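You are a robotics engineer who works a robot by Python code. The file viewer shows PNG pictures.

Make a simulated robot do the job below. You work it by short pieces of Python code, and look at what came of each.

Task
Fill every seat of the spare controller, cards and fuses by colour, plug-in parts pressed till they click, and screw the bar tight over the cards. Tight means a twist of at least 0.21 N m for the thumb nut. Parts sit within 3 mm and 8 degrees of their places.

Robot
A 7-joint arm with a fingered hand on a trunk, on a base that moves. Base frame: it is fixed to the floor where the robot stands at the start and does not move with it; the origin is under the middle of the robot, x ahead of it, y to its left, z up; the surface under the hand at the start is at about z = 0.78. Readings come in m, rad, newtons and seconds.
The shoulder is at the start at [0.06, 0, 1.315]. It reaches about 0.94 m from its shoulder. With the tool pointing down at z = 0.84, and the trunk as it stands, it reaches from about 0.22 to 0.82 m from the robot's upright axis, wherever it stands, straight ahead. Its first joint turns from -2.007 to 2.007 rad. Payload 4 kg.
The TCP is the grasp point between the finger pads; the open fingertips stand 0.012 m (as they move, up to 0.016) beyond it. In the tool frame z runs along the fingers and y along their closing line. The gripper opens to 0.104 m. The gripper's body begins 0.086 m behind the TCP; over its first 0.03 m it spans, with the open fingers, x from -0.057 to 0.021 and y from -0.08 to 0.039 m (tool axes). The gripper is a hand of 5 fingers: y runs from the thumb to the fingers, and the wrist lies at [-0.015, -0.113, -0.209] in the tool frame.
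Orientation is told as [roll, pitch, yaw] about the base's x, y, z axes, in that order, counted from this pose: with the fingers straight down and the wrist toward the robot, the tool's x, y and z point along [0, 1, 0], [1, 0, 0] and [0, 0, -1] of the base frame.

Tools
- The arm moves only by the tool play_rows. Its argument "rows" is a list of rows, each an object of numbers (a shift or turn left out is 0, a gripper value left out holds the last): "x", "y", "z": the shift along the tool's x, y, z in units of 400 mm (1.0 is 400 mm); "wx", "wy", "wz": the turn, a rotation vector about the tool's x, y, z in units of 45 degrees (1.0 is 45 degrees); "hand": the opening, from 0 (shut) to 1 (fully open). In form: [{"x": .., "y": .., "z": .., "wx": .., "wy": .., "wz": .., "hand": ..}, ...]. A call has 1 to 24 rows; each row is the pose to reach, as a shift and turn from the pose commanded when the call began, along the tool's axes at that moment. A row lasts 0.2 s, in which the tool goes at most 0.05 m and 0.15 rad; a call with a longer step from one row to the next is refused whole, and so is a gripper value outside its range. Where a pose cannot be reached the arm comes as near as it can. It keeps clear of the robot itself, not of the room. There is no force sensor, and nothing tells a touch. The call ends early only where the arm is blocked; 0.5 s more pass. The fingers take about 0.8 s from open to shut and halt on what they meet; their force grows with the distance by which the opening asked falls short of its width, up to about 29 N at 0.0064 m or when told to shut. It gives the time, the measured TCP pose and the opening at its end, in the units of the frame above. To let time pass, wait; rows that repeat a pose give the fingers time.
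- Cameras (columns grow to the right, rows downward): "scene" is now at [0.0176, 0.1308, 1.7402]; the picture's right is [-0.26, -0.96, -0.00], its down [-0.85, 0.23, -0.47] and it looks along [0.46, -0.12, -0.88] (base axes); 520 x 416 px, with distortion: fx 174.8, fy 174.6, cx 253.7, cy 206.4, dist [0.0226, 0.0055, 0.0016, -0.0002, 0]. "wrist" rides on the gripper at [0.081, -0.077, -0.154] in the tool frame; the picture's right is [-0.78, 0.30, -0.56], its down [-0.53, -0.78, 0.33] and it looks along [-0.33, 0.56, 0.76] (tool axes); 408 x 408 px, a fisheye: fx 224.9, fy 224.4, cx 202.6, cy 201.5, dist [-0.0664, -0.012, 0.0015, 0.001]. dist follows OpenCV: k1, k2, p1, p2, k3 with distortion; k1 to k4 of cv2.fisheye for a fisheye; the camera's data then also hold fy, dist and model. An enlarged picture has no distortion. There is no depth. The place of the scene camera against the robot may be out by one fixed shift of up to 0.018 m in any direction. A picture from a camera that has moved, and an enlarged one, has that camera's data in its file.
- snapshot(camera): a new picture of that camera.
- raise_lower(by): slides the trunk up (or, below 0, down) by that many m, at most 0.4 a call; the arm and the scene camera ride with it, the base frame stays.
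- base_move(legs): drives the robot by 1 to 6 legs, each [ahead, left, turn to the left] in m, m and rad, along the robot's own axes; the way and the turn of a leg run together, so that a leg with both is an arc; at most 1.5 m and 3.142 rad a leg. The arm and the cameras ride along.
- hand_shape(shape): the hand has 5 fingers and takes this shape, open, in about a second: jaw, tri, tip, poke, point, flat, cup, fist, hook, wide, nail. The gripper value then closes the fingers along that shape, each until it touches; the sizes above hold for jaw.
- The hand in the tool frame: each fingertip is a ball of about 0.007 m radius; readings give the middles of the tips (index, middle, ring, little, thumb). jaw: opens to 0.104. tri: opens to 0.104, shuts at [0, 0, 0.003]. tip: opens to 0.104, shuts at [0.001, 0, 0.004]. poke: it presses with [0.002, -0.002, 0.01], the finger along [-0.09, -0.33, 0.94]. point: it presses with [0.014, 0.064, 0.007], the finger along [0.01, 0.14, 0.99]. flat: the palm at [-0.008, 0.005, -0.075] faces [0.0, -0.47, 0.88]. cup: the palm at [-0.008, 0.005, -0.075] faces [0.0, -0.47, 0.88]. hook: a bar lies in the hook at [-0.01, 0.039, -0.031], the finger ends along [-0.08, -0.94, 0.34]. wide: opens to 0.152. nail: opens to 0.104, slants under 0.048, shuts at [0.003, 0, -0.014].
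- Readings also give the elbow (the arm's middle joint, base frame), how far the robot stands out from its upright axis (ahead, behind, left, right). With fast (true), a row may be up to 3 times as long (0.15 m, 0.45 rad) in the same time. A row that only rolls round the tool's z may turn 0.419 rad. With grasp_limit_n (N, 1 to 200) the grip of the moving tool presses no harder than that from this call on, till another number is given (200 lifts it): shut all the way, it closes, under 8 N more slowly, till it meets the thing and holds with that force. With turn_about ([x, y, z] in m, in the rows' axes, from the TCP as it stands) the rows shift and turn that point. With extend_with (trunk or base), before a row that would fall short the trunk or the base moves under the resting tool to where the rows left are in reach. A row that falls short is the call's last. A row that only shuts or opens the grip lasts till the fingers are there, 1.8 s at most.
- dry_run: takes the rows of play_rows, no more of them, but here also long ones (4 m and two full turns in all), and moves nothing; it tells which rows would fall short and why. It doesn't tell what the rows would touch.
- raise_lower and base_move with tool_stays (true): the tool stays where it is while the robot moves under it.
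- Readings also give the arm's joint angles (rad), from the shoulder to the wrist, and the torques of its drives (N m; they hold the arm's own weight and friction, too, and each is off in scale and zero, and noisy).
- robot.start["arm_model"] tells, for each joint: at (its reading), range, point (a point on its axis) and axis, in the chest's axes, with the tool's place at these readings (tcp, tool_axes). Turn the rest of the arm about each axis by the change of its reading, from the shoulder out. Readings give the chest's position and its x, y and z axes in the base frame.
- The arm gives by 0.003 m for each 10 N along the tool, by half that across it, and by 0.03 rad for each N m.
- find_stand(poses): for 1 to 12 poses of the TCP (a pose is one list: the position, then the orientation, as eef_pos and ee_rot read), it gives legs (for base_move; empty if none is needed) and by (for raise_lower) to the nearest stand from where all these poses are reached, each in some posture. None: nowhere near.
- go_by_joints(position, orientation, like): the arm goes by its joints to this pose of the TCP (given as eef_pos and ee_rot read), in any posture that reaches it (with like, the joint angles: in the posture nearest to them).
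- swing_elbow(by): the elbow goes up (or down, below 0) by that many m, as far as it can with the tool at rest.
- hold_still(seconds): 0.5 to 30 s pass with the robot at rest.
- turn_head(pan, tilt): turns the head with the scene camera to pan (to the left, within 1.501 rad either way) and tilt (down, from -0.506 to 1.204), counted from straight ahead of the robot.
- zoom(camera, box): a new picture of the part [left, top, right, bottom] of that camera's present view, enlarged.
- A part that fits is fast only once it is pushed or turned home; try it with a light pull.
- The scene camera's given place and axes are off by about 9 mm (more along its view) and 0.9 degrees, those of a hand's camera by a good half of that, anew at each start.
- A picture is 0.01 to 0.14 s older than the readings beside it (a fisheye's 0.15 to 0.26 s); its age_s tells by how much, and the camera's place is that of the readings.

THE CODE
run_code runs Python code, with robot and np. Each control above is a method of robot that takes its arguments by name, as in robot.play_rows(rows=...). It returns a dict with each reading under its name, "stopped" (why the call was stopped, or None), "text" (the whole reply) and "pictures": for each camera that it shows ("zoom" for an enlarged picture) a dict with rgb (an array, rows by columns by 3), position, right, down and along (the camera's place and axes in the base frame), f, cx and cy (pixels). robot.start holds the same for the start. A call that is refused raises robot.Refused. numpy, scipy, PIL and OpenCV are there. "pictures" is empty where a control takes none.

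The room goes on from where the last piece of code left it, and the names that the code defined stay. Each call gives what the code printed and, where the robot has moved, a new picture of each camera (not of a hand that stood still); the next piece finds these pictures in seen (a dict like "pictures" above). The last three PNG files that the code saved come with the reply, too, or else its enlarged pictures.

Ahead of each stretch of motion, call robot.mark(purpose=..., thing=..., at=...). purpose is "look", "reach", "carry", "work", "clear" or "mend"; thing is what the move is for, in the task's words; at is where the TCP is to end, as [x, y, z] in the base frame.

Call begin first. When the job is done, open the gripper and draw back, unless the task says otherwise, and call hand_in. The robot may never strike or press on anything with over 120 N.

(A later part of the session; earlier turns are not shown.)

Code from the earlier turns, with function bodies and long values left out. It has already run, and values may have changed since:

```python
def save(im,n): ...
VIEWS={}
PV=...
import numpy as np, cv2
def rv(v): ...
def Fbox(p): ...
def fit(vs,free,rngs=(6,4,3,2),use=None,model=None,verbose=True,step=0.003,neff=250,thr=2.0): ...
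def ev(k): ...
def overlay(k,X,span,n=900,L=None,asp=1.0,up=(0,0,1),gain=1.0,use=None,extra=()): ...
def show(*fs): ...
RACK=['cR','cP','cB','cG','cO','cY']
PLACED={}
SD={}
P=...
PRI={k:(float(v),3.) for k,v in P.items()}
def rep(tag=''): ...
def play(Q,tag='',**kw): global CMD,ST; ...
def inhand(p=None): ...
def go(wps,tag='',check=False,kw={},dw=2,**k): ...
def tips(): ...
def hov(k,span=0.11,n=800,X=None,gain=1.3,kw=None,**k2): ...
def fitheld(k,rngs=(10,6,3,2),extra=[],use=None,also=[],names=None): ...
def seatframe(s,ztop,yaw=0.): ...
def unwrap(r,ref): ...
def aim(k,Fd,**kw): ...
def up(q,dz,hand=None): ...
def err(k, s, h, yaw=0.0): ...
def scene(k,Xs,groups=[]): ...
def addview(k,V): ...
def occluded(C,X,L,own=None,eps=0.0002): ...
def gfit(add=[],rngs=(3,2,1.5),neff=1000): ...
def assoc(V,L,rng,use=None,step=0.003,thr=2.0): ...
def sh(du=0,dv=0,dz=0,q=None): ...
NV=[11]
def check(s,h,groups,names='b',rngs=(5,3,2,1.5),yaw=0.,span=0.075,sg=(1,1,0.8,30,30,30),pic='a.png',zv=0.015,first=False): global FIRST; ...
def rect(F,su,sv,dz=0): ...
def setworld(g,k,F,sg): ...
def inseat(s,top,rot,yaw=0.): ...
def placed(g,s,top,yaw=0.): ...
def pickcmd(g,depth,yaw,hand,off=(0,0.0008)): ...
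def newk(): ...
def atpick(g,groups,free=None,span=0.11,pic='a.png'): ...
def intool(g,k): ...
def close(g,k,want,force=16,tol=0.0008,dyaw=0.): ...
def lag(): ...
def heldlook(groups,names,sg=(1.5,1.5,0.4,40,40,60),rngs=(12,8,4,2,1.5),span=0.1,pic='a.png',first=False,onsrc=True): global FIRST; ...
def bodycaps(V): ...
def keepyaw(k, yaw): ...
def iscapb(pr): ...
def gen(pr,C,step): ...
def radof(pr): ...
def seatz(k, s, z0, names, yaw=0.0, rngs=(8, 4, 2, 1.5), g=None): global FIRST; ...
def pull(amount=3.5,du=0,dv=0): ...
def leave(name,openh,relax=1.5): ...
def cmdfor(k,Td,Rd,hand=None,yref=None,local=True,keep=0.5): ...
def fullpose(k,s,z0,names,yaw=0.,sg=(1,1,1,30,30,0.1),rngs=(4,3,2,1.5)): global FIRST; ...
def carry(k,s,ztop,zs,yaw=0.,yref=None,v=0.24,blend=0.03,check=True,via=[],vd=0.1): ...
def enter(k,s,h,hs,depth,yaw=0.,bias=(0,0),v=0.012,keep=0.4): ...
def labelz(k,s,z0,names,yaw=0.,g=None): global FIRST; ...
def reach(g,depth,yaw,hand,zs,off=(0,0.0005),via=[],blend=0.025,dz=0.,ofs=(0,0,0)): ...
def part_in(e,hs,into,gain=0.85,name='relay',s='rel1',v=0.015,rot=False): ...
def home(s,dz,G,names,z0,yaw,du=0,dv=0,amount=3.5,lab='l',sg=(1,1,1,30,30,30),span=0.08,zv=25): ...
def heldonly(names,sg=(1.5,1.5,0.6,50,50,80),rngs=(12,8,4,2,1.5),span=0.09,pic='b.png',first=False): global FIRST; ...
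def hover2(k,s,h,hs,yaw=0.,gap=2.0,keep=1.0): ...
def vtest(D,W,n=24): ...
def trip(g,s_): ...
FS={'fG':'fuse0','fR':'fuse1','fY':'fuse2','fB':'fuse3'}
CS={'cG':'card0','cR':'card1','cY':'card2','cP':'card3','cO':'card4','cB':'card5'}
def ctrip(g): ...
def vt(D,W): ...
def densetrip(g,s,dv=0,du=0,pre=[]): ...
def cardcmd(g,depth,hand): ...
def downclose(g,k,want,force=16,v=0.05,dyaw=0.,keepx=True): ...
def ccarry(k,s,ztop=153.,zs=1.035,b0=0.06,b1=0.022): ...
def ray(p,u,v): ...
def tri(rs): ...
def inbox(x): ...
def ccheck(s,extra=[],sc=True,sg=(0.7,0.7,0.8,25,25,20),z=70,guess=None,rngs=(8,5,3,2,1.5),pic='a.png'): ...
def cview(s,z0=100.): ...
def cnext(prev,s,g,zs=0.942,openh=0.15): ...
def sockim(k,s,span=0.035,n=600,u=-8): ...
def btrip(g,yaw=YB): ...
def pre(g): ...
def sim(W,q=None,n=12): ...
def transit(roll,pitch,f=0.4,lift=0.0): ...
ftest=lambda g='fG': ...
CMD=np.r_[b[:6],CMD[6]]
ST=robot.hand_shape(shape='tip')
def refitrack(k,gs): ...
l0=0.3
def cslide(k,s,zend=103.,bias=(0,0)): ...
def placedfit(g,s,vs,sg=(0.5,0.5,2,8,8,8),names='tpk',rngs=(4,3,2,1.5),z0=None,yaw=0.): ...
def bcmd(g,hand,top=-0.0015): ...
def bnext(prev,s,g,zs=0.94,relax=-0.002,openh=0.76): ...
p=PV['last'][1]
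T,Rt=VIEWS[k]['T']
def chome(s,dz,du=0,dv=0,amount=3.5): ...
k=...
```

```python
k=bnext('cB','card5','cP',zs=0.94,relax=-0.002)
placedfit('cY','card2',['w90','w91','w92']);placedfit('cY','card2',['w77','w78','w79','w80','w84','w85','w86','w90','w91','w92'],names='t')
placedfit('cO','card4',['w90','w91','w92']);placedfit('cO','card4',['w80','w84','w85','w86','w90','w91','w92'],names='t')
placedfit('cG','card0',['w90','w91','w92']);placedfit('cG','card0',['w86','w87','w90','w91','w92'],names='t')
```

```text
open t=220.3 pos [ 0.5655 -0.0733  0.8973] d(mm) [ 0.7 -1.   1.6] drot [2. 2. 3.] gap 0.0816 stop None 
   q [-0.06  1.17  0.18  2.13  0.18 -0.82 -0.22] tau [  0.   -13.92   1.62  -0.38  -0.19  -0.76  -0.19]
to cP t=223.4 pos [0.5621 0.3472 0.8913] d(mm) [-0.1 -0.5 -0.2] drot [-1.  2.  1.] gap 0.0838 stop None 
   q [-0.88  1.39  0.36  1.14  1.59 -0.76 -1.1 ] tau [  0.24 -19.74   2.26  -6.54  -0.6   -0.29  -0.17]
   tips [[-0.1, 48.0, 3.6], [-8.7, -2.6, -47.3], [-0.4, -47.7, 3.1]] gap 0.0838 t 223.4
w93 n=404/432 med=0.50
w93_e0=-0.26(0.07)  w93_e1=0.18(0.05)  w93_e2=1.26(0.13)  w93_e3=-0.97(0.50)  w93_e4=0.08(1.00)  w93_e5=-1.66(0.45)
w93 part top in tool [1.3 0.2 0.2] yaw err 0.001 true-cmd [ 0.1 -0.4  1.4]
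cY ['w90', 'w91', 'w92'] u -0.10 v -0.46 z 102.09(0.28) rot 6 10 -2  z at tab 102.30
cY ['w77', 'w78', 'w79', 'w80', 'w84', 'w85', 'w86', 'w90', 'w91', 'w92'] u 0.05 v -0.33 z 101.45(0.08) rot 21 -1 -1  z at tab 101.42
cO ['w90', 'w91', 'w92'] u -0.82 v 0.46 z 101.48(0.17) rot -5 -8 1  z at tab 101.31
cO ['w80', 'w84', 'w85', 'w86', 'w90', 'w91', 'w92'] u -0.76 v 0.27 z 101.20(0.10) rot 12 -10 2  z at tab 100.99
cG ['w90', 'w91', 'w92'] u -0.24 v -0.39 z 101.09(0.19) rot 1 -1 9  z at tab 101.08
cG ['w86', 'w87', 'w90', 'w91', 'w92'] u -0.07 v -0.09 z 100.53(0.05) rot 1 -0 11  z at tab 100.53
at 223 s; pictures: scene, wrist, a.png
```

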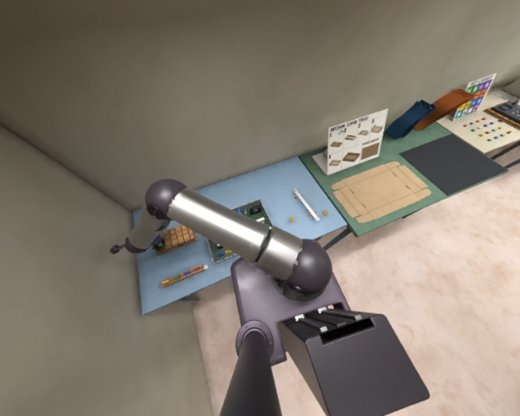

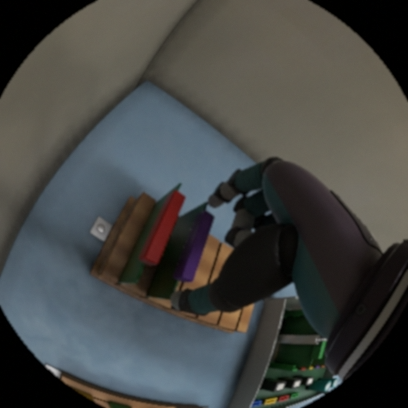

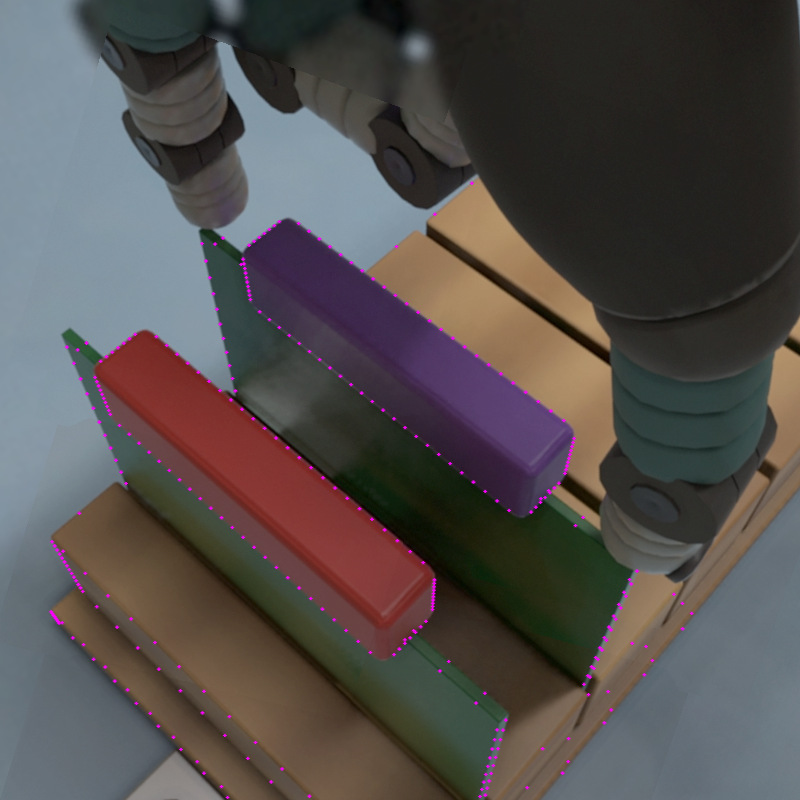

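```python
close('cP',k,(0.3,-0.8,-1.5),force=16,tol=0.0008)
k=heldlook(['rack']+RACK,'tp',sg=(1,1,0.5,20,10,10),span=0.14,pic='b.png')
c_=inhand()[0]*1e3
if abs(c_[0])<2.2 and -4<c_[2]<0.3 and 0.053<ST['finger_gap']<0.063:
    ccarry(k,'card3',152.,zs=1.036,b0=0.085,b1=0.025)
    k=ccheck('card3',sc=False,sg=(0.7,0.7,0.8,40,15,20),rngs=(14,10,6,3,2,1.5))
```

```text
shift [1.  1.  1.7]
grip t=225.4 pos [0.5638 0.3473 0.8897] d(mm) [ 0.8 -1.5 -0.1] drot [-0.  2.  1.] gap 0.0595 stop None 
   q [-0.88  1.4   0.36  1.13  1.59 -0.76 -1.11] tau [  0.21 -20.3    2.5   -6.94  -0.56  -0.38  -0.2 ]
   tips [[0.3, 34.5, 4.8], [-9.5, -3.3, -51.5], [-0.4, -39.3, 2.8]] gap 0.0595 t 225.4
w94 n=310/330 med=0.56
w94_e0=-0.19(0.08)  w94_e1=0.90(0.05)  w94_e2=-0.69(0.15)  w94_e3=1.54(0.48)  w94_e4=-0.94(0.99)  w94_e5=0.24(0.37)
w94 n=91/91 med=0.28
h_0=0.30(0.14)  h_1=-1.21(0.15)  h_2=0.06(0.28)  h_3=8.46(4.72)  h_4=6.94(5.48)  h_5=-1.73(2.85)
w94 inhand [ 0.4 -2.6 -3.7]
carry t=229.3 pos [ 0.5587 -0.0084  0.945 ] d(mm) [0.5 0.5 0.4] drot [-2.  2.  4.] gap 0.058 stop None 
   q [-0.18  1.02  0.31  2.17  0.5  -0.78 -0.37] tau [  0.39 -13.73   2.67  -1.49  -0.32  -0.89  -0.19]
   tips [[0.3, 34.5, 4.8], [-8.6, -1.5, -58.4], [-0.4, -39.3, 2.8]] gap 0.058 t 229.3
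w95 n=1574/1765 med=0.52
w95_e0=0.96(0.13)  w95_e1=0.22(0.11)  w95_e2=0.78(0.17)  w95_e3=-0.56(0.88)  w95_e4=0.98(1.00)  w95_e5=1.58(0.44)
w95 n=147/147 med=0.30
h_0=0.26(0.13)  h_1=0.18(0.11)  h_2=-0.44(0.26)  h_3=-2.02(1.81)  h_4=3.21(1.22)  h_5=-2.86(1.73)
ERR top [  1.12   0.75 153.41] foot [ 1.09  0.96 65.21] rot [2. 0. 6.]
corners [[-48.9, 0.6, 65.2], [51.1, 1.3, 65.2]] tab [-19.9   0.9  53.4] inhand [ 0.7 -2.4 -4.1] true-cmd [1.7 0.9 1. ]
at 229 s; pictures: scene, wrist, b.png, a.png
```

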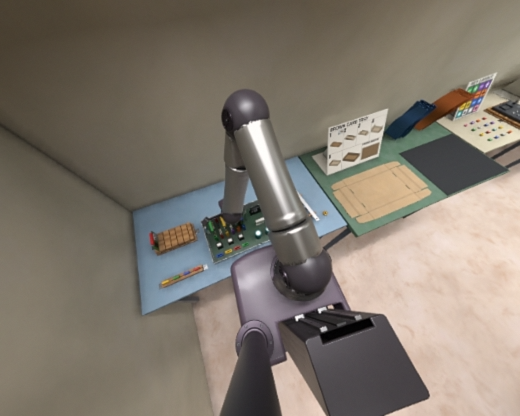

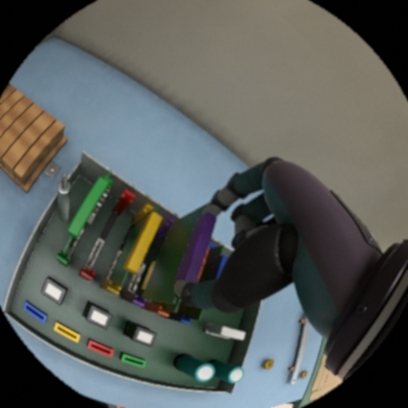

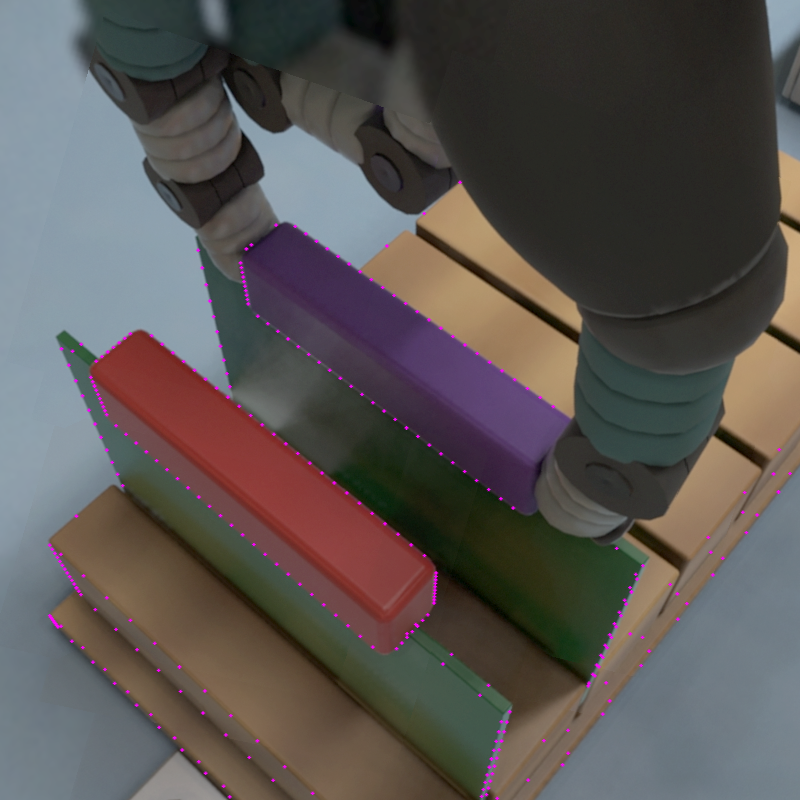

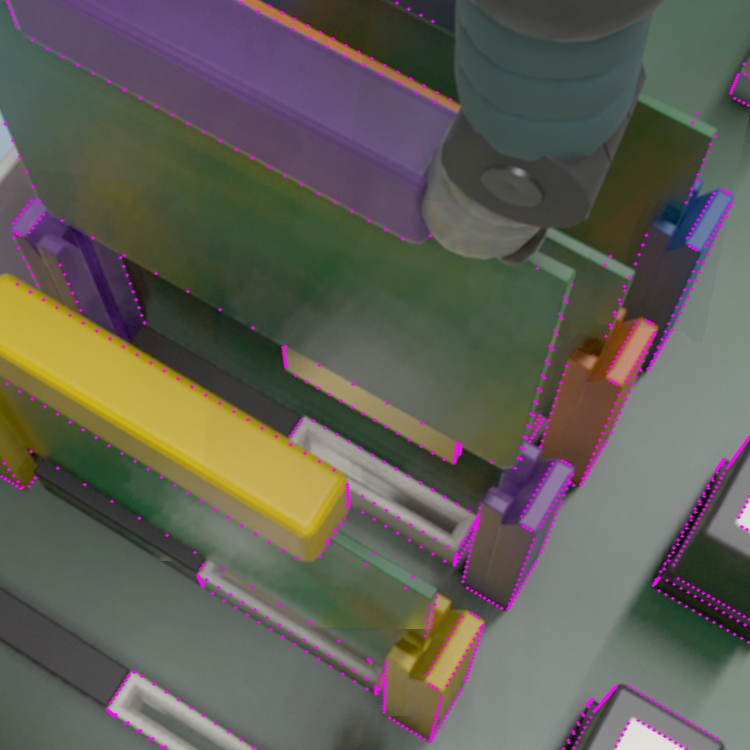

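```python
cslide(k,'card3',104,bias=(0.3,0))
if lag()-l0<6.5:
    k=chome('card3',14.5,-0.5,-0.3)
    kk=['w%d'%(NV[0]-2),'w%d'%(NV[0]-1)]
    for j in kk+['w95']: placedfit('cY','card2',[j],names='t')
    for j in ['w91','w92','w90']: placedfit('cO','card4',[j],names='t')
```

```text
slide t=231.1 pos [ 0.5592 -0.0093  0.8983] d(mm) [1.1 0.2 2.7] drot [3. 3. 3.] gap 0.0577 stop None 
   q [-0.18  1.18  0.29  2.09  0.44 -0.84 -0.33] tau [  0.6  -11.12   0.51  -0.3   -0.03  -0.03  -0.26]
lag 2.4 cmd z 0.8956373908906894
   tips [[0.3, 34.5, 4.8], [-8.6, -1.5, -58.4], [-0.4, -39.3, 2.8]] gap 0.0577 t 231.1
press t=232.6 pos [ 0.5594 -0.0089  0.8922] d(mm) [ 1.7  0.9 11.1] drot [ 6. -0.  1.] gap 0.0571 stop None 
   q [-0.18  1.2   0.29  2.08  0.43 -0.85 -0.33] tau [ 0.31 -5.32 -1.41  2.02  0.49  1.7  -0.45]
lag 10.8
   tips [[-0.6, 32.8, 3.9], [-8.6, -1.5, -58.4], [0.2, -40.4, 2.9]] gap 0.0571 t 232.6
w96 n=1301/1464 med=0.54
w96_e0=-0.09(0.07)  w96_e1=-0.32(0.06)  w96_e2=-0.33(0.13)  w96_e3=-0.94(0.81)  w96_e4=0.80(0.88)  w96_e5=0.28(0.41)
w96 n=78/78 med=0.62
h_0=-0.22(0.18)  h_1=-0.16(0.14)  h_2=-0.57(0.35)  h_3=4.95(5.36)  h_4=5.72(2.84)  h_5=4.19(3.05)
ERR top [ -0.12  -0.25 101.6 ] foot [-0.55  0.26 13.4 ] rot [ 6.  5. -4.]
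w96 n=78/81 med=1.13
w96 z if centred 102.10
inhand [ 0.8 -3.3 -5.9] true-cmd [ 2.1  0.7 10.8]
pull t=233.8 pos [ 0.5587 -0.01    0.8947] d(mm) [ 0.6 -0.5 -2.2] drot [ 0.  5. -1.] gap 0.0573 stop None 
   q [-0.19  1.19  0.29  2.09  0.43 -0.85 -0.33] tau [ -0.18 -16.74   3.48  -0.18  -0.26  -1.3   -0.18]
lag -2.5
   tips [[1.5, 33.7, 4.3], [-8.6, -1.5, -58.4], [0.7, -39.3, 3.0]] gap 0.0573 t 233.8
w97 n=1314/1485 med=0.48
w97_e0=0.16(0.07)  w97_e1=0.13(0.06)  w97_e2=-0.95(0.13)  w97_e3=-1.09(0.80)  w97_e4=0.91(0.88)  w97_e5=0.54(0.41)
w97 n=79/79 med=0.62
h_0=-0.28(0.18)  h_1=-0.22(0.14)  h_2=-0.66(0.36)  h_3=4.35(5.09)  h_4=5.86(2.83)  h_5=3.73(2.94)
ERR top [ -0.19  -0.31 101.68] foot [-0.57  0.21 13.49] rot [ 6.  4. -4.]
w97 n=72/79 med=1.12
w97 z if centred 102.27
inhand [ 1.4 -2.4 -4.3] true-cmd [ 0.7 -0.4 -3.3]
cY ['w96'] u 0.00 v -0.35 z 101.74(0.37) rot 8 2 -5  z at tab 101.78
cY ['w97'] u 0.03 v -0.39 z 101.74(0.36) rot 7 3 -5  z at tab 101.80
cY ['w95'] u -0.06 v -0.29 z 101.67(0.48) rot 7 1 -5  z at tab 101.69
cO ['w91'] u -0.79 v 0.41 z 101.53(0.35) rot 7 -2 -0  z at tab 101.48
cO ['w92'] u -0.82 v 0.42 z 101.61(0.36) rot 8 -2 -0  z at tab 101.57
cO ['w90'] u -0.73 v 0.37 z 101.38(0.49) rot 7 -0 -1  z at tab 101.38
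at 234 s; pictures: scene, wrist, a.png
```

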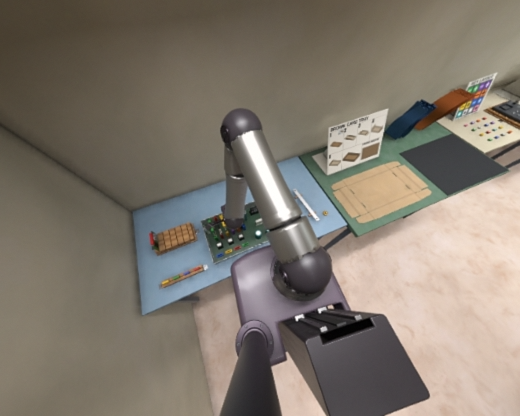

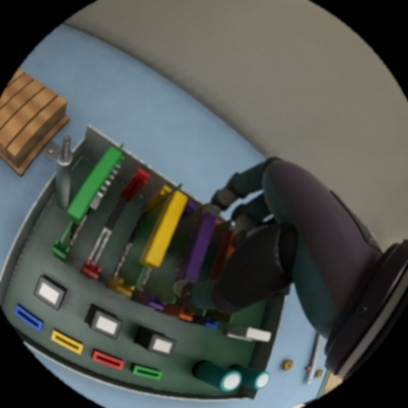

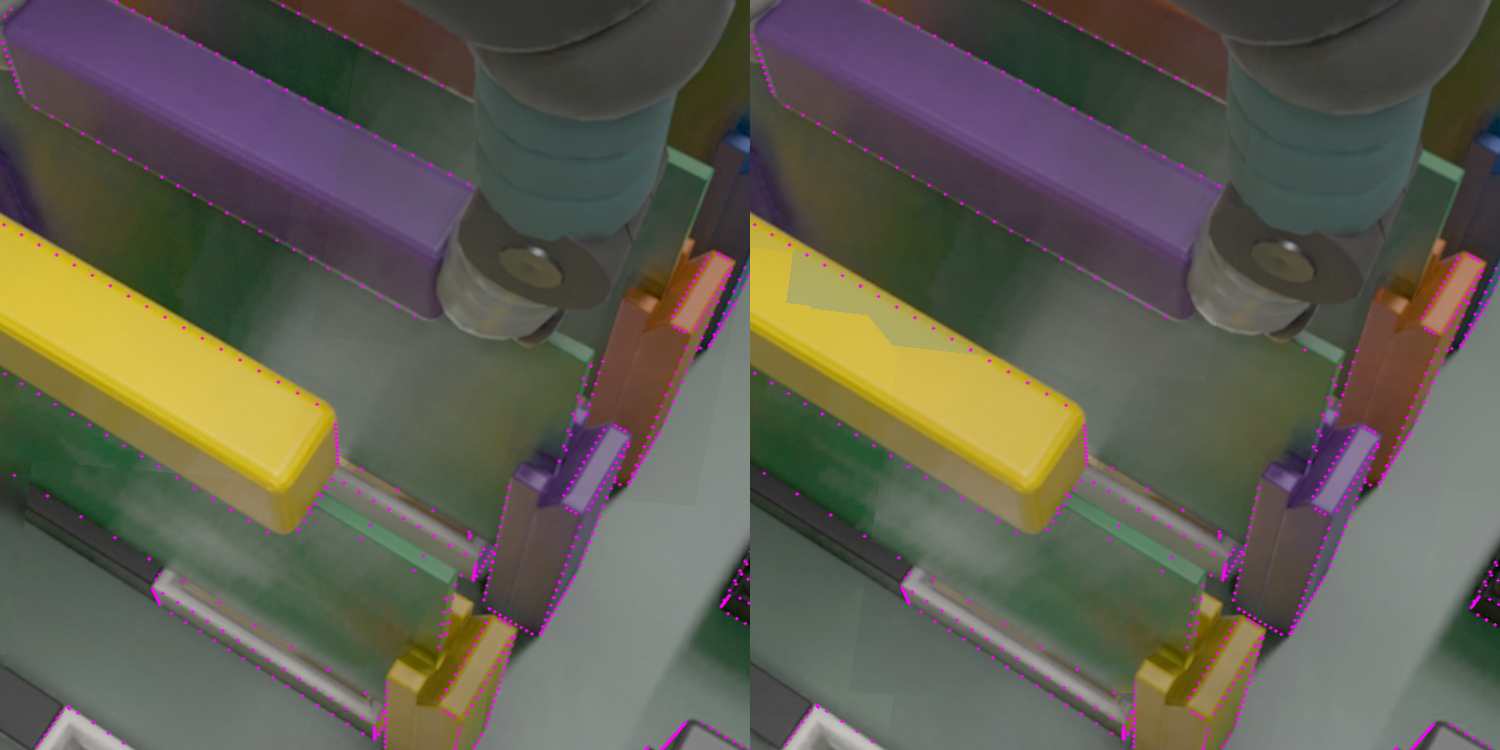

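```python
PF={}
def placedframe(p,g):
    F=Fbox(p); u,v,z,Rl=PLACED[g]
    if g in PF: u+=p[g+'@0'];v+=p[g+'@1'];z+=p[g+'@2'];Rl=rv(np.array([p[g+'@%d'%i] for i in (3,4,5)])*1e-3)@Rl
    return (F[0]+F[1]@np.array([u,v,z])*1e-3,F[1]@Rl)
def freeplaced(g,sg=(0.6,0.6,2,8,8,8)):
    PF[g]=1;fr=[g+'@%d'%i for i in range(6)]
    for f,s_ in zip(fr,sg): P.setdefault(f,0.);PRI[f]=(0.,s_)
    return fr
for g in ['cY','cO','cG','cB','cP']: placed(g,CS[g],101.)
for g,j in (('cY','w74'),('cO','w80'),('cG','w86'),('cG','w87'),('cB','w92'),('cP','w97')): VIEWS[j]['placed'].add(g);VIEWS[j]['extra']=[]
CV=['w74','w77','w78','w79','w80','w84','w85','w86','w87','w90','w91','w92','w95','w96','w97','sw77']
def cardfit(vs,gs,extra=[]):
    fr=sum([freeplaced(g) for g in gs],[])+sum([ev(j) for j in vs],[])+extra
    fit(vs,fr,rngs=(4,2,1.5),neff=1000,step=0.002,use=lambda pr:(pr.g=='box' and pr.n[0] not in 'w') or pr.n in ('ws0',) or (pr.g[:-1] in gs and pr.g[-1]=='@' and pr.n[-1] in 'tp'),verbose=False)
    for g in gs: print(g,np.round([P[g+'@%d'%i] for i in range(6)],2),'sd z %.2f'%SD[g+'@2'],'z at tab %.2f'%(101+P[g+'@2']+0.021*P[g+'@4']))
    if extra: show(*extra)
import time;t0=time.time()
cardfit(CV,['cY','cO','cG','cB','cP']);print(time.time()-t0)
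save(np.hstack([sockim('w87','card0',0.045,500,-28),sockim('w92','card5',0.045,500,-28),sockim('w97','card3',0.045,500,-28)]),'a.png')
save(np.hstack([sockim('w92','card4',0.055,700,-20),sockim('w97','card2',0.055,700,-20)]),'b.png')
```

```text
cY [ 0.   -0.42  0.55  3.96  1.75 -4.32] sd z 0.06 z at tab 101.59
cO [-0.69  0.44  0.02 -4.51 -6.1   0.58] sd z 0.09 z at tab 100.89
cG [-0.03 -0.17 -0.5  -0.2   1.31  9.39] sd z 0.07 z at tab 100.53
cB [ 0.09  0.22 -0.9  -1.86  2.39 -3.66] sd z 0.38 z at tab 100.15
cP [-0.22 -0.32  0.63  5.4   3.69 -3.61] sd z 0.43 z at tab 101.71
16.834307432174683
at 234 s; pictures: a.png, b.png
```

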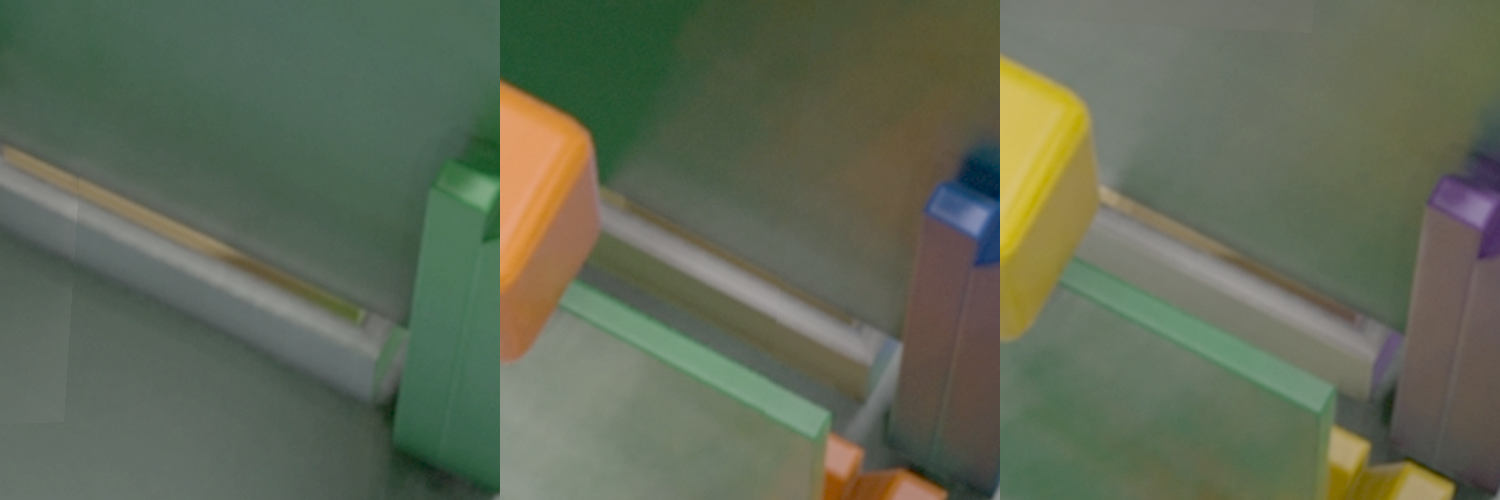

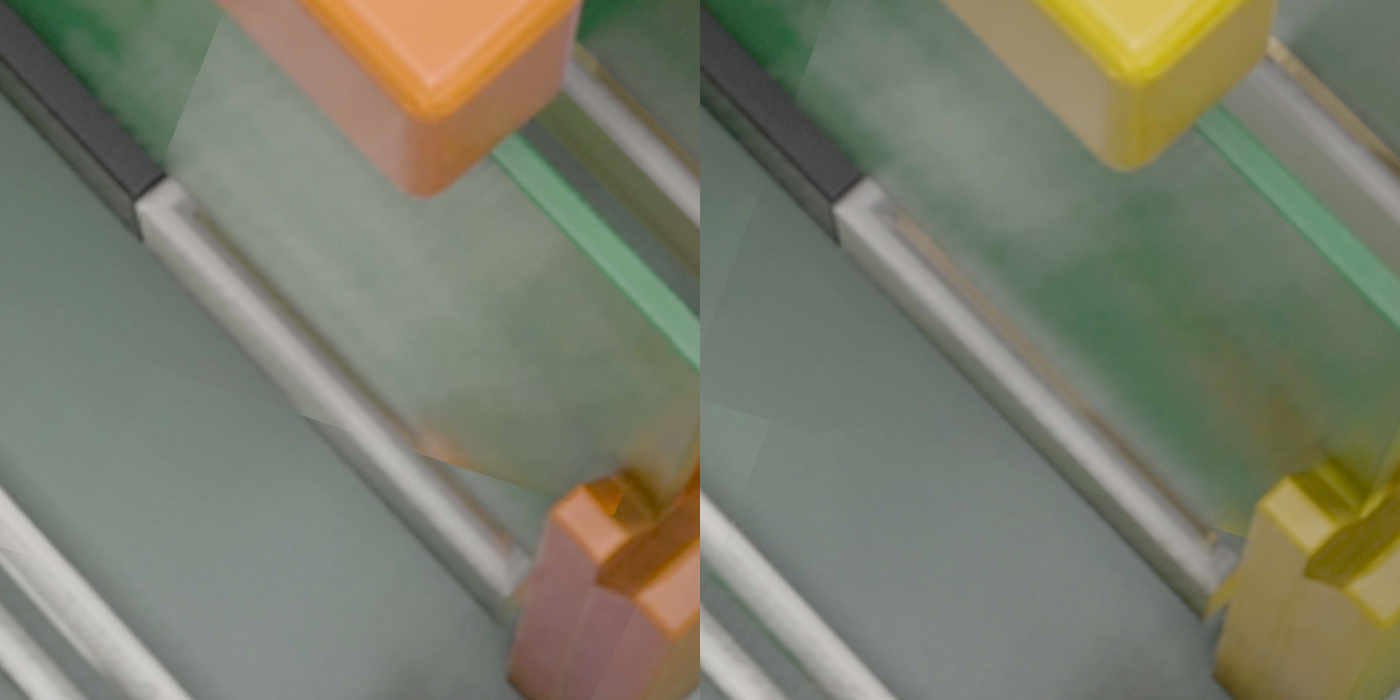

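```python
q=CMD.copy();q[2]=0.8765;q=sh(-1.0,-0.3,0,q=q)
go([q],'press',v=0.025,dw=3);print('lag',round(lag()-l0,1));tips()
PLACED.pop('cP')
k1,z1,im1=cview('card3',101.);placedfit('cP','card3',[k1]);placedfit('cP','card3',['w96'])
X=seatframe('card3',75)[0]+Fbox(P)[1]@[-0.045,0,0]
save(np.vstack([np.hstack([sockim('w96','card3',0.045,600,-28),sockim(k1,'card3',0.045,600,-28)]),np.hstack([overlay(j,X,0.04,600,L=[],gain=1.8) for j in ('w96',k1)])]),'a.png')
```

```text
press t=235.4 pos [ 0.5589 -0.0086  0.8918] d(mm) [ 1.7  1.3 15.3] drot [ 7. -2.  1.] gap 0.0556 stop None 
   q [-0.19  1.2   0.28  2.07  0.43 -0.84 -0.33] tau [-0.06 -2.64 -1.68  2.4   0.52  2.45 -0.52]
lag 15.0
   tips [[-0.4, 32.8, 4.3], [-8.6, -1.5, -58.4], [-1.7, -39.6, 2.8]] gap 0.0556 t 235.4
w98 n=1367/1520 med=0.48
w98_e0=1.43(0.07)  w98_e1=-0.10(0.05)  w98_e2=-0.15(0.12)  w98_e3=-1.19(0.73)  w98_e4=0.92(0.85)  w98_e5=1.34(0.41)
w98 n=80/80 med=0.66
h_0=-0.15(0.16)  h_1=-0.13(0.13)  h_2=-0.40(0.31)  h_3=3.86(5.14)  h_4=4.43(2.87)  h_5=3.84(2.97)
ERR top [ -0.1   -0.18 101.41] foot [-0.44  0.22 13.21] rot [ 4.  4. -4.]
w98 n=81/81 med=1.18
w98 z if centred 101.79
inhand [ 0.1 -3.9 -6. ] true-cmd [ 3.1  1.6 15.2]
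cP ['w98'] u -0.11 v -0.17 z 101.42(0.31) rot 4 4 -4  z at tab 101.49
cP ['w96'] u -0.17 v -0.27 z 101.65(0.33) rot 6 5 -5  z at tab 101.75
at 235 s; pictures: scene, wrist, a.png
```

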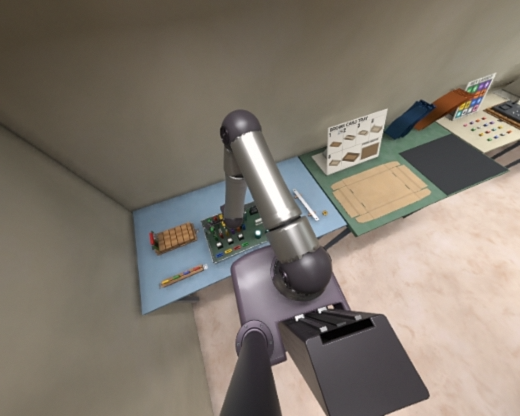

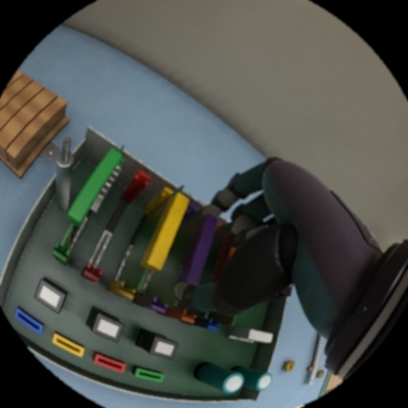

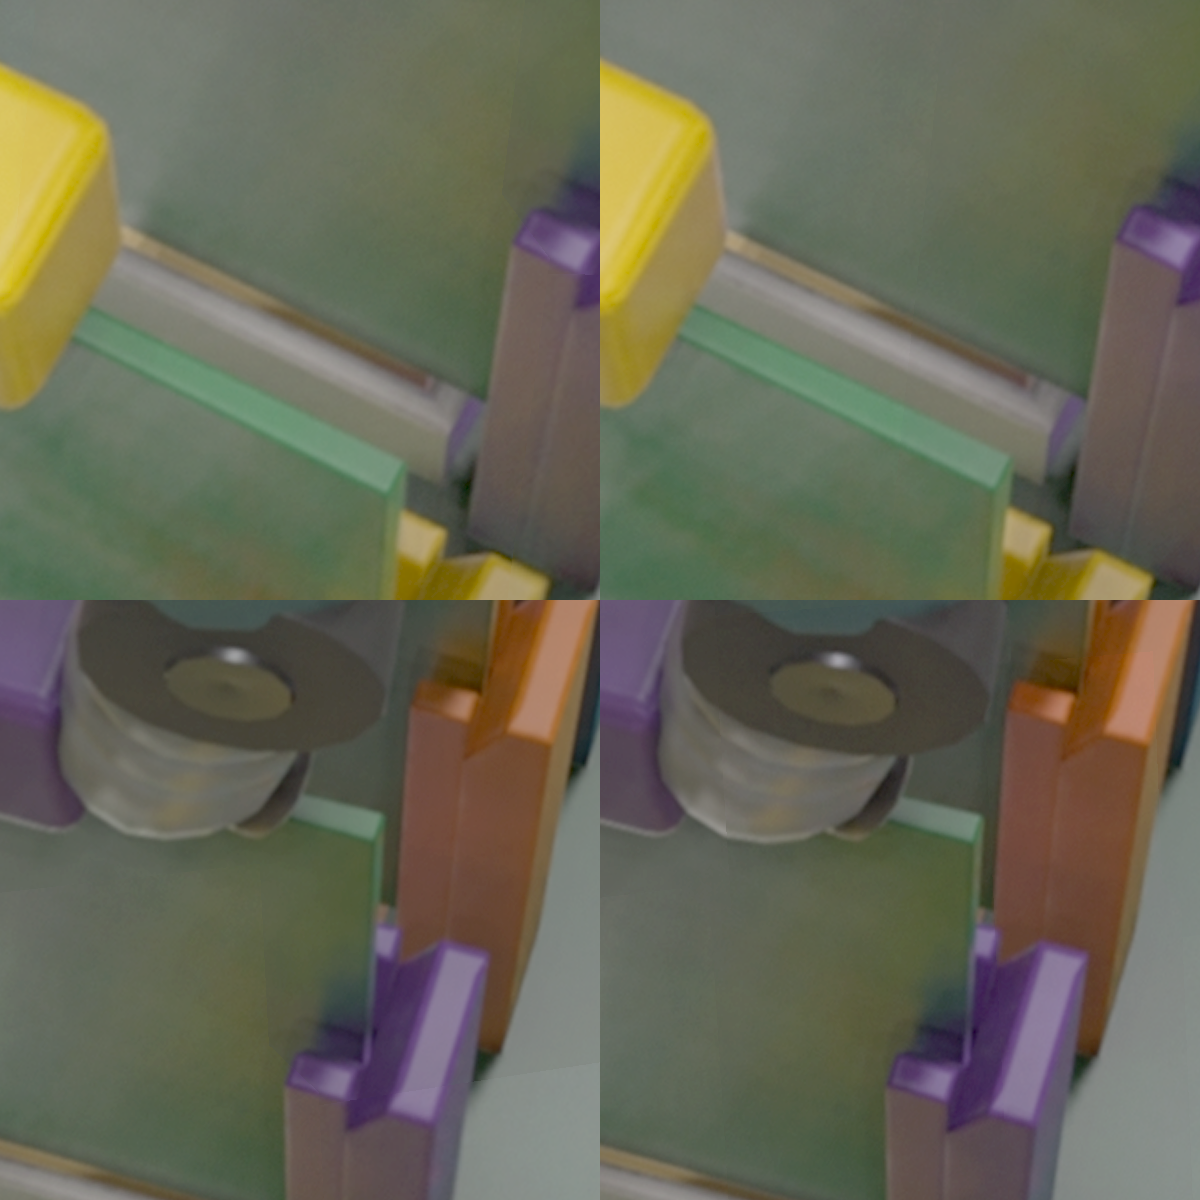

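```python
OFFR=np.array([-0.0008,-0.0005,0.0003])
k=bnext('cP','card3','cR',zs=0.94,relax=0.017)
close('cR',k,(0.3,-0.8,-1.0),force=16,tol=0.0009)
k=heldlook(['rack']+RACK,'tp',sg=(1,1,0.5,20,10,10),span=0.14,pic='b.png')
c_=inhand()[0]*1e3
if abs(c_[0])<2.2 and -4.2<c_[2]<0.3 and 0.053<ST['finger_gap']<0.063:
    OFFC=np.array([-0.001,-0.0003,0.])
    ccarry(k,'card1',152.,zs=1.038,b0=0.085,b1=0.025)
    k=ccheck('card1',sc=False,sg=(0.7,0.7,0.8,40,15,20),rngs=(14,10,6,3,2,1.5))
```

```text
open t=236.6 pos [ 0.5573 -0.0093  0.8938] d(mm) [0.1 0.6 0.3] drot [3. 3. 0.] gap 0.0771 stop None 
   q [-0.19  1.19  0.28  2.09  0.44 -0.85 -0.32] tau [ -0.13 -14.87   2.51  -0.15  -0.17  -0.69  -0.22]
to cR t=239.8 pos [0.559  0.3823 0.8906] d(mm) [ 0.5  2.1 -0.9] drot [ 2.  4. -0.] gap 0.0794 stop None 
   q [-0.87  1.48  0.5   0.99  1.55 -0.86 -1.21] tau [  0.06 -20.74   3.22  -6.58  -0.66  -0.21  -0.17]
   tips [[0.2, 48.2, 2.7], [-9.6, -4.4, -47.1], [-0.3, -48.4, 2.6]] gap 0.0794 t 239.8
w99 n=517/544 med=0.41
w99_e0=0.37(0.10)  w99_e1=-0.20(0.09)  w99_e2=0.05(0.19)  w99_e3=0.55(0.57)  w99_e4=-0.07(1.04)  w99_e5=-0.82(0.34)
w99 part top in tool [-1.1 -1.1 -1.9] yaw err -0.001 true-cmd [ 0.8  1.6 -0.7]
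shift [-1.4  0.  -0.9]
grip t=241.7 pos [0.5574 0.3791 0.8919] d(mm) [-1.3  0.3 -0.5] drot [ 2.  4. -0.] gap 0.0579 stop None 
   q [-0.87  1.48  0.5   1.    1.55 -0.86 -1.2 ] tau [  0.03 -20.36   3.38  -6.89  -0.67  -0.3   -0.17]
   tips [[-0.7, 36.5, 4.4], [-8.8, -4.1, -55.4], [-0.1, -36.4, 3.0]] gap 0.0579 t 241.7
w100 n=406/419 med=0.53
w100_e0=1.29(0.14)  w100_e1=1.00(0.13)  w100_e2=-0.65(0.31)  w100_e3=0.23(1.07)  w100_e4=-0.22(1.17)  w100_e5=-0.43(0.37)
w100 n=93/93 med=0.23
h_0=0.50(0.15)  h_1=0.86(0.15)  h_2=0.32(0.29)  h_3=-1.63(4.45)  h_4=2.11(5.15)  h_5=1.60(2.55)
w100 inhand [ 1.1 -0.3 -1.2]
carry t=245.4 pos [0.5488 0.0535 0.947 ] d(mm) [ 0.9 -0.3 -0. ] drot [ 1. -0.  1.] gap 0.0575 stop None 
   q [-0.28  1.04  0.41  2.1   0.73 -0.8  -0.49] tau [  0.42 -14.02   2.87  -2.32  -0.43  -0.81  -0.16]
   tips [[-0.7, 36.5, 4.4], [-8.2, -3.5, -59.4], [0.9, -36.4, 2.6]] gap 0.0575 t 245.4
w101 n=1477/1571 med=0.44
w101_e0=-0.12(0.15)  w101_e1=-0.03(0.09)  w101_e2=0.05(0.20)  w101_e3=-0.36(0.70)  w101_e4=0.81(1.05)  w101_e5=-0.41(0.46)
w101 n=148/148 med=0.25
h_0=0.45(0.14)  h_1=0.42(0.12)  h_2=0.05(0.29)  h_3=1.32(2.02)  h_4=3.72(1.27)  h_5=12.83(1.68)
ERR top [  0.06  -0.16 152.28] foot [-0.21  0.15 64.08] rot [  4.   3. -12.]
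corners [[-50.2, 0.8, 64.2], [49.8, -0.5, 63.9]] tab [-21.2   0.4  52.3] inhand [ 1.5  0.1 -1.2] true-cmd [ 0.7 -0.3  0.3]
at 245 s; pictures: scene, wrist, b.png, a.png
```

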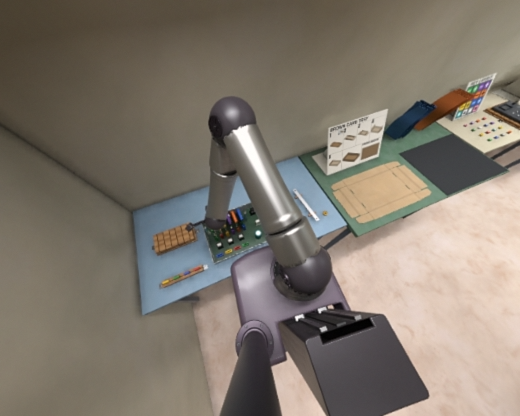

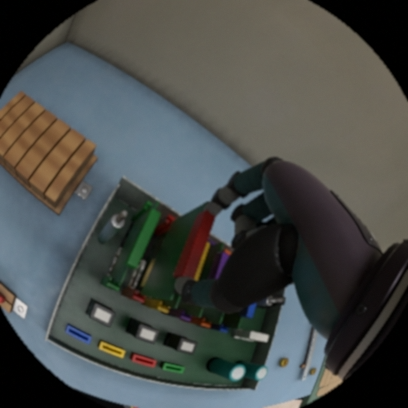

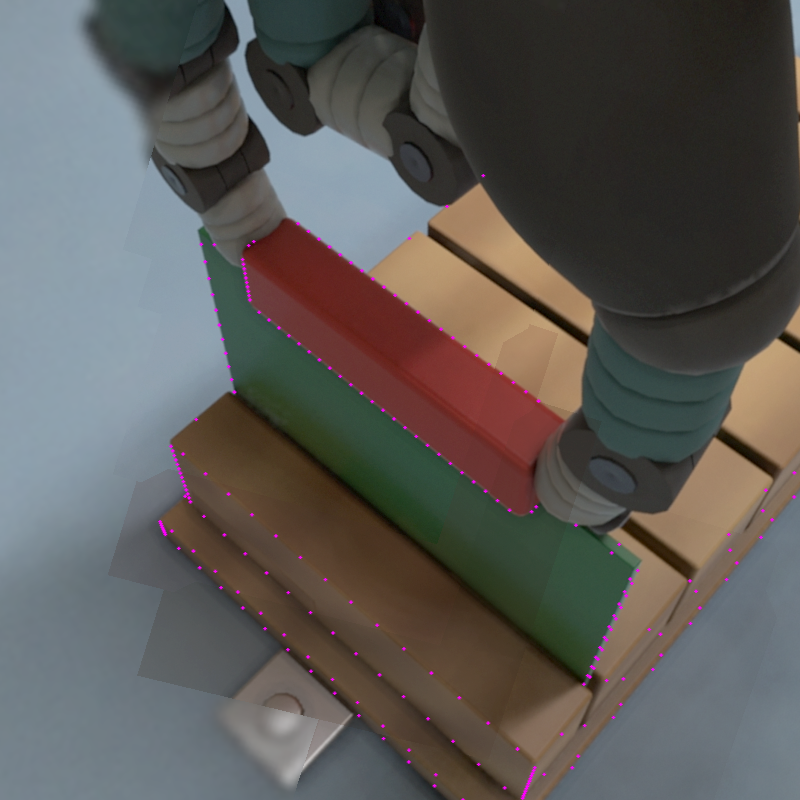

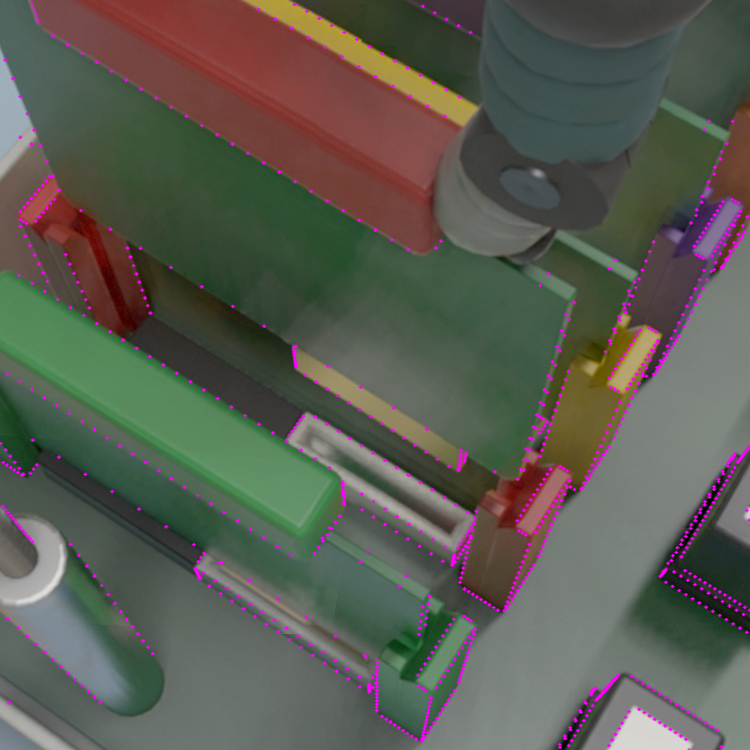

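```python
cslide(k,'card1',104,bias=(0,0))
if lag()-l0<6.5:
    k=chome('card1',17.5,-0.6,-0.3)
for D in [(0,0,0),(0,0,0.05),(0,0,0.09)]:
    for g in FS:
        W=[up(CMD,0.04)]+densetrip(g,FS[g]);a=W[1].copy();a[2]=0.93;W=[W[0],a]+W[1:]
        print(D,g,vt(D,W))
```

```text
slide t=247.2 pos [0.5486 0.053  0.9021] d(mm) [ 0.7 -0.6  3.2] drot [-1. -0. -5.] gap 0.057 stop None 
   q [-0.28  1.19  0.4   2.02  0.65 -0.86 -0.46] tau [  0.01 -12.22   1.55  -1.49  -0.15  -0.4   -0.25]
lag 2.9 cmd z 0.8989014266960362
   tips [[-0.1, 35.9, 3.9], [-8.2, -3.5, -59.4], [-0.1, -35.6, 2.4]] gap 0.057 t 247.2
press t=248.8 pos [0.5485 0.0542 0.8939] d(mm) [ 1.1  1.  12.5] drot [ 3. -3. -5.] gap 0.057 stop None 
   q [-0.28  1.22  0.39  2.    0.63 -0.87 -0.45] tau [ 0.39 -5.83 -1.27  0.92  0.4   1.4  -0.44]
lag 12.2
   tips [[-0.1, 35.9, 3.9], [-8.2, -3.5, -59.4], [-1.1, -36.6, 3.3]] gap 0.057 t 248.8
w102 n=1301/1353 med=0.44
w102_e0=0.46(0.08)  w102_e1=0.35(0.06)  w102_e2=-1.55(0.15)  w102_e3=-0.54(0.73)  w102_e4=-0.15(0.94)  w102_e5=0.09(0.42)
w102 n=78/79 med=0.25
h_0=0.31(0.17)  h_1=-0.13(0.13)  h_2=-0.32(0.34)  h_3=8.21(5.10)  h_4=16.60(2.87)  h_5=-1.86(3.08)
ERR top [ -0.06   0.16 101.33] foot [-0.8   1.62 13.14] rot [17.  8.  2.]
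w102 n=76/77 med=1.15
w102 z if centred 101.05
inhand [ 0.7 -0.7 -5.6] true-cmd [ 1.8  1.4 10.5]
pull t=250.0 pos [0.5488 0.0544 0.8959] d(mm) [ 1.   0.9 -2.7] drot [-3. -2. -5.] gap 0.0581 stop None 
   q [-0.29  1.21  0.39  2.02  0.64 -0.87 -0.45] tau [  0.13 -17.95   5.57  -2.03  -0.88  -1.57  -0.1 ]
lag -3.0
   tips [[-0.1, 35.9, 3.9], [-8.2, -3.5, -59.4], [-0.8, -36.4, 3.4]] gap 0.0581 t 250.0
w103 n=1259/1318 med=0.41
w103_e0=-0.19(0.09)  w103_e1=-0.11(0.07)  w103_e2=-0.62(0.15)  w103_e3=-0.06(0.76)  w103_e4=1.29(0.96)  w103_e5=0.19(0.44)
w103 n=79/80 med=0.29
h_0=0.36(0.18)  h_1=-0.12(0.14)  h_2=-0.49(0.36)  h_3=8.51(5.09)  h_4=16.06(2.86)  h_5=-3.24(3.15)
ERR top [ -0.08   0.27 101.5 ] foot [-0.85  1.68 13.32] rot [16.  9.  3.]
w103 n=76/78 med=1.16
w103 z if centred 101.11
inhand [ 1.1 -0.4 -2.3] true-cmd [ 1.   0.8 -3.2]
(0, 0, 0) fG would fall short: row 9, 10, 11, 12 (row 9: the arm would meet the robot's body; short by 0.051 m and 0.0 rad; the last pose is in reach with the trunk moved by 0.05 m; w
(0, 0, 0) fR would fall short: row 9, 10, 11, 12 (row 9: the arm would meet the robot's body; short by 0.028 m and 0.0 rad; the last pose is in reach with the trunk moved by 0.05 m; w
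(0, 0, 0) fY would fall short: row 10, 11, 12 (row 10: the arm would meet the robot's body; short by 0.044 m and 0.0 rad; the last pose is in reach with the trunk moved by 0.05 m; wit
(0, 0, 0) fB every row is in reach
(0, 0, 0.05) fG every row is in reach
(0, 0, 0.05) fR every row is in reach
(0, 0, 0.05) fY every row is in reach
(0, 0, 0.05) fB every row is in reach
(0, 0, 0.09) fG every row is in reach
(0, 0, 0.09) fR every row is in reach
(0, 0, 0.09) fY every row is in reach
(0, 0, 0.09) fB every row is in reach
at 250 s; pictures: scene, wrist, a.png
```

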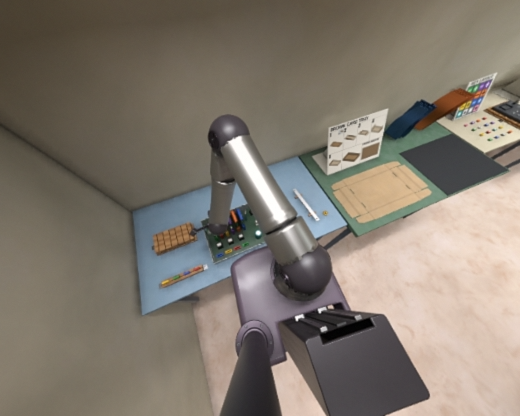

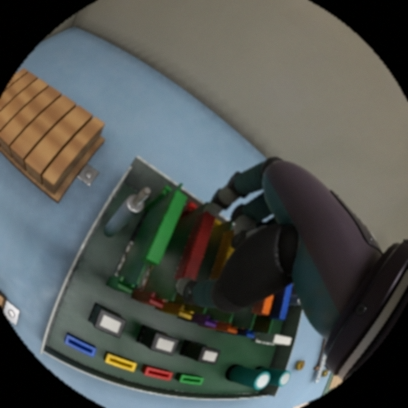

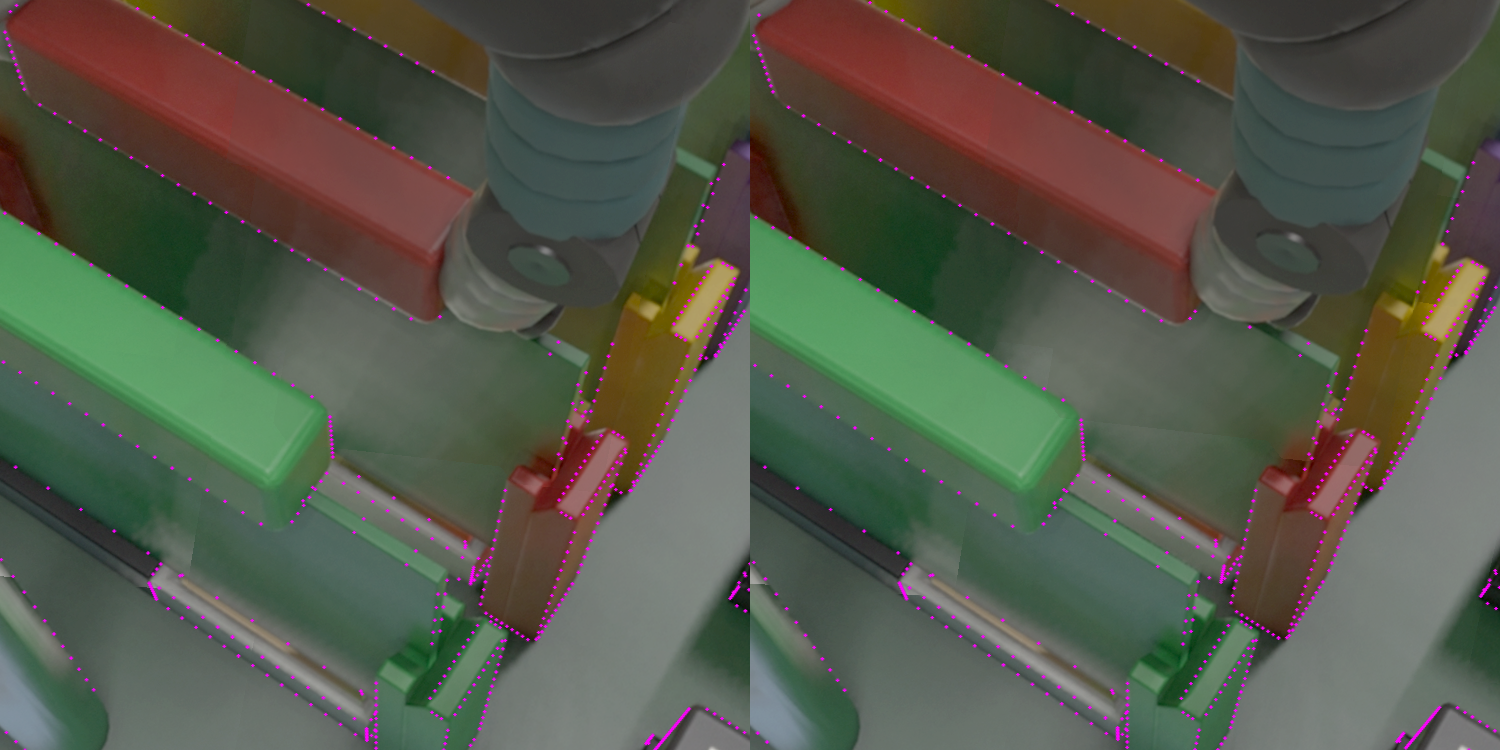

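```python
placed('cR','card1',101.)
robot.mark(purpose='clear',thing='red card',at=list(CMD[:3]+[0,0,0.07]))
q=up(CMD,-0.0025,0.76);play([up(q,0,0.6),q],'open')
ST=robot.raise_lower(by=0.07);CMD[2]+=0.07;rep('trunk');print(ST['chest position'],ST['trunk travel left (down, up)'])
```

```text
open t=251.7 pos [0.5484 0.0547 0.8962] d(mm) [0.6 1.2 0.1] drot [ 0. -0. -2.] gap 0.0824 stop None 
   q [-0.29  1.21  0.39  2.02  0.64 -0.87 -0.45] tau [  0.11 -14.73   3.36  -1.01  -0.32  -0.73  -0.2 ]
trunk t=253.2 pos [0.5482 0.0543 0.9665] d(mm) [0.4 0.8 0.4] drot [ 0. -0. -2.] gap 0.0824 stop None 
   q [-0.28  1.21  0.4   2.02  0.63 -0.87 -0.45] tau [  0.47 -15.33   3.43  -0.78  -0.37  -0.79  -0.16]
[0.1333, -0.1698, 1.3786] [-0.959, 0.031]
at 253 s; pictures: scene, wrist
```

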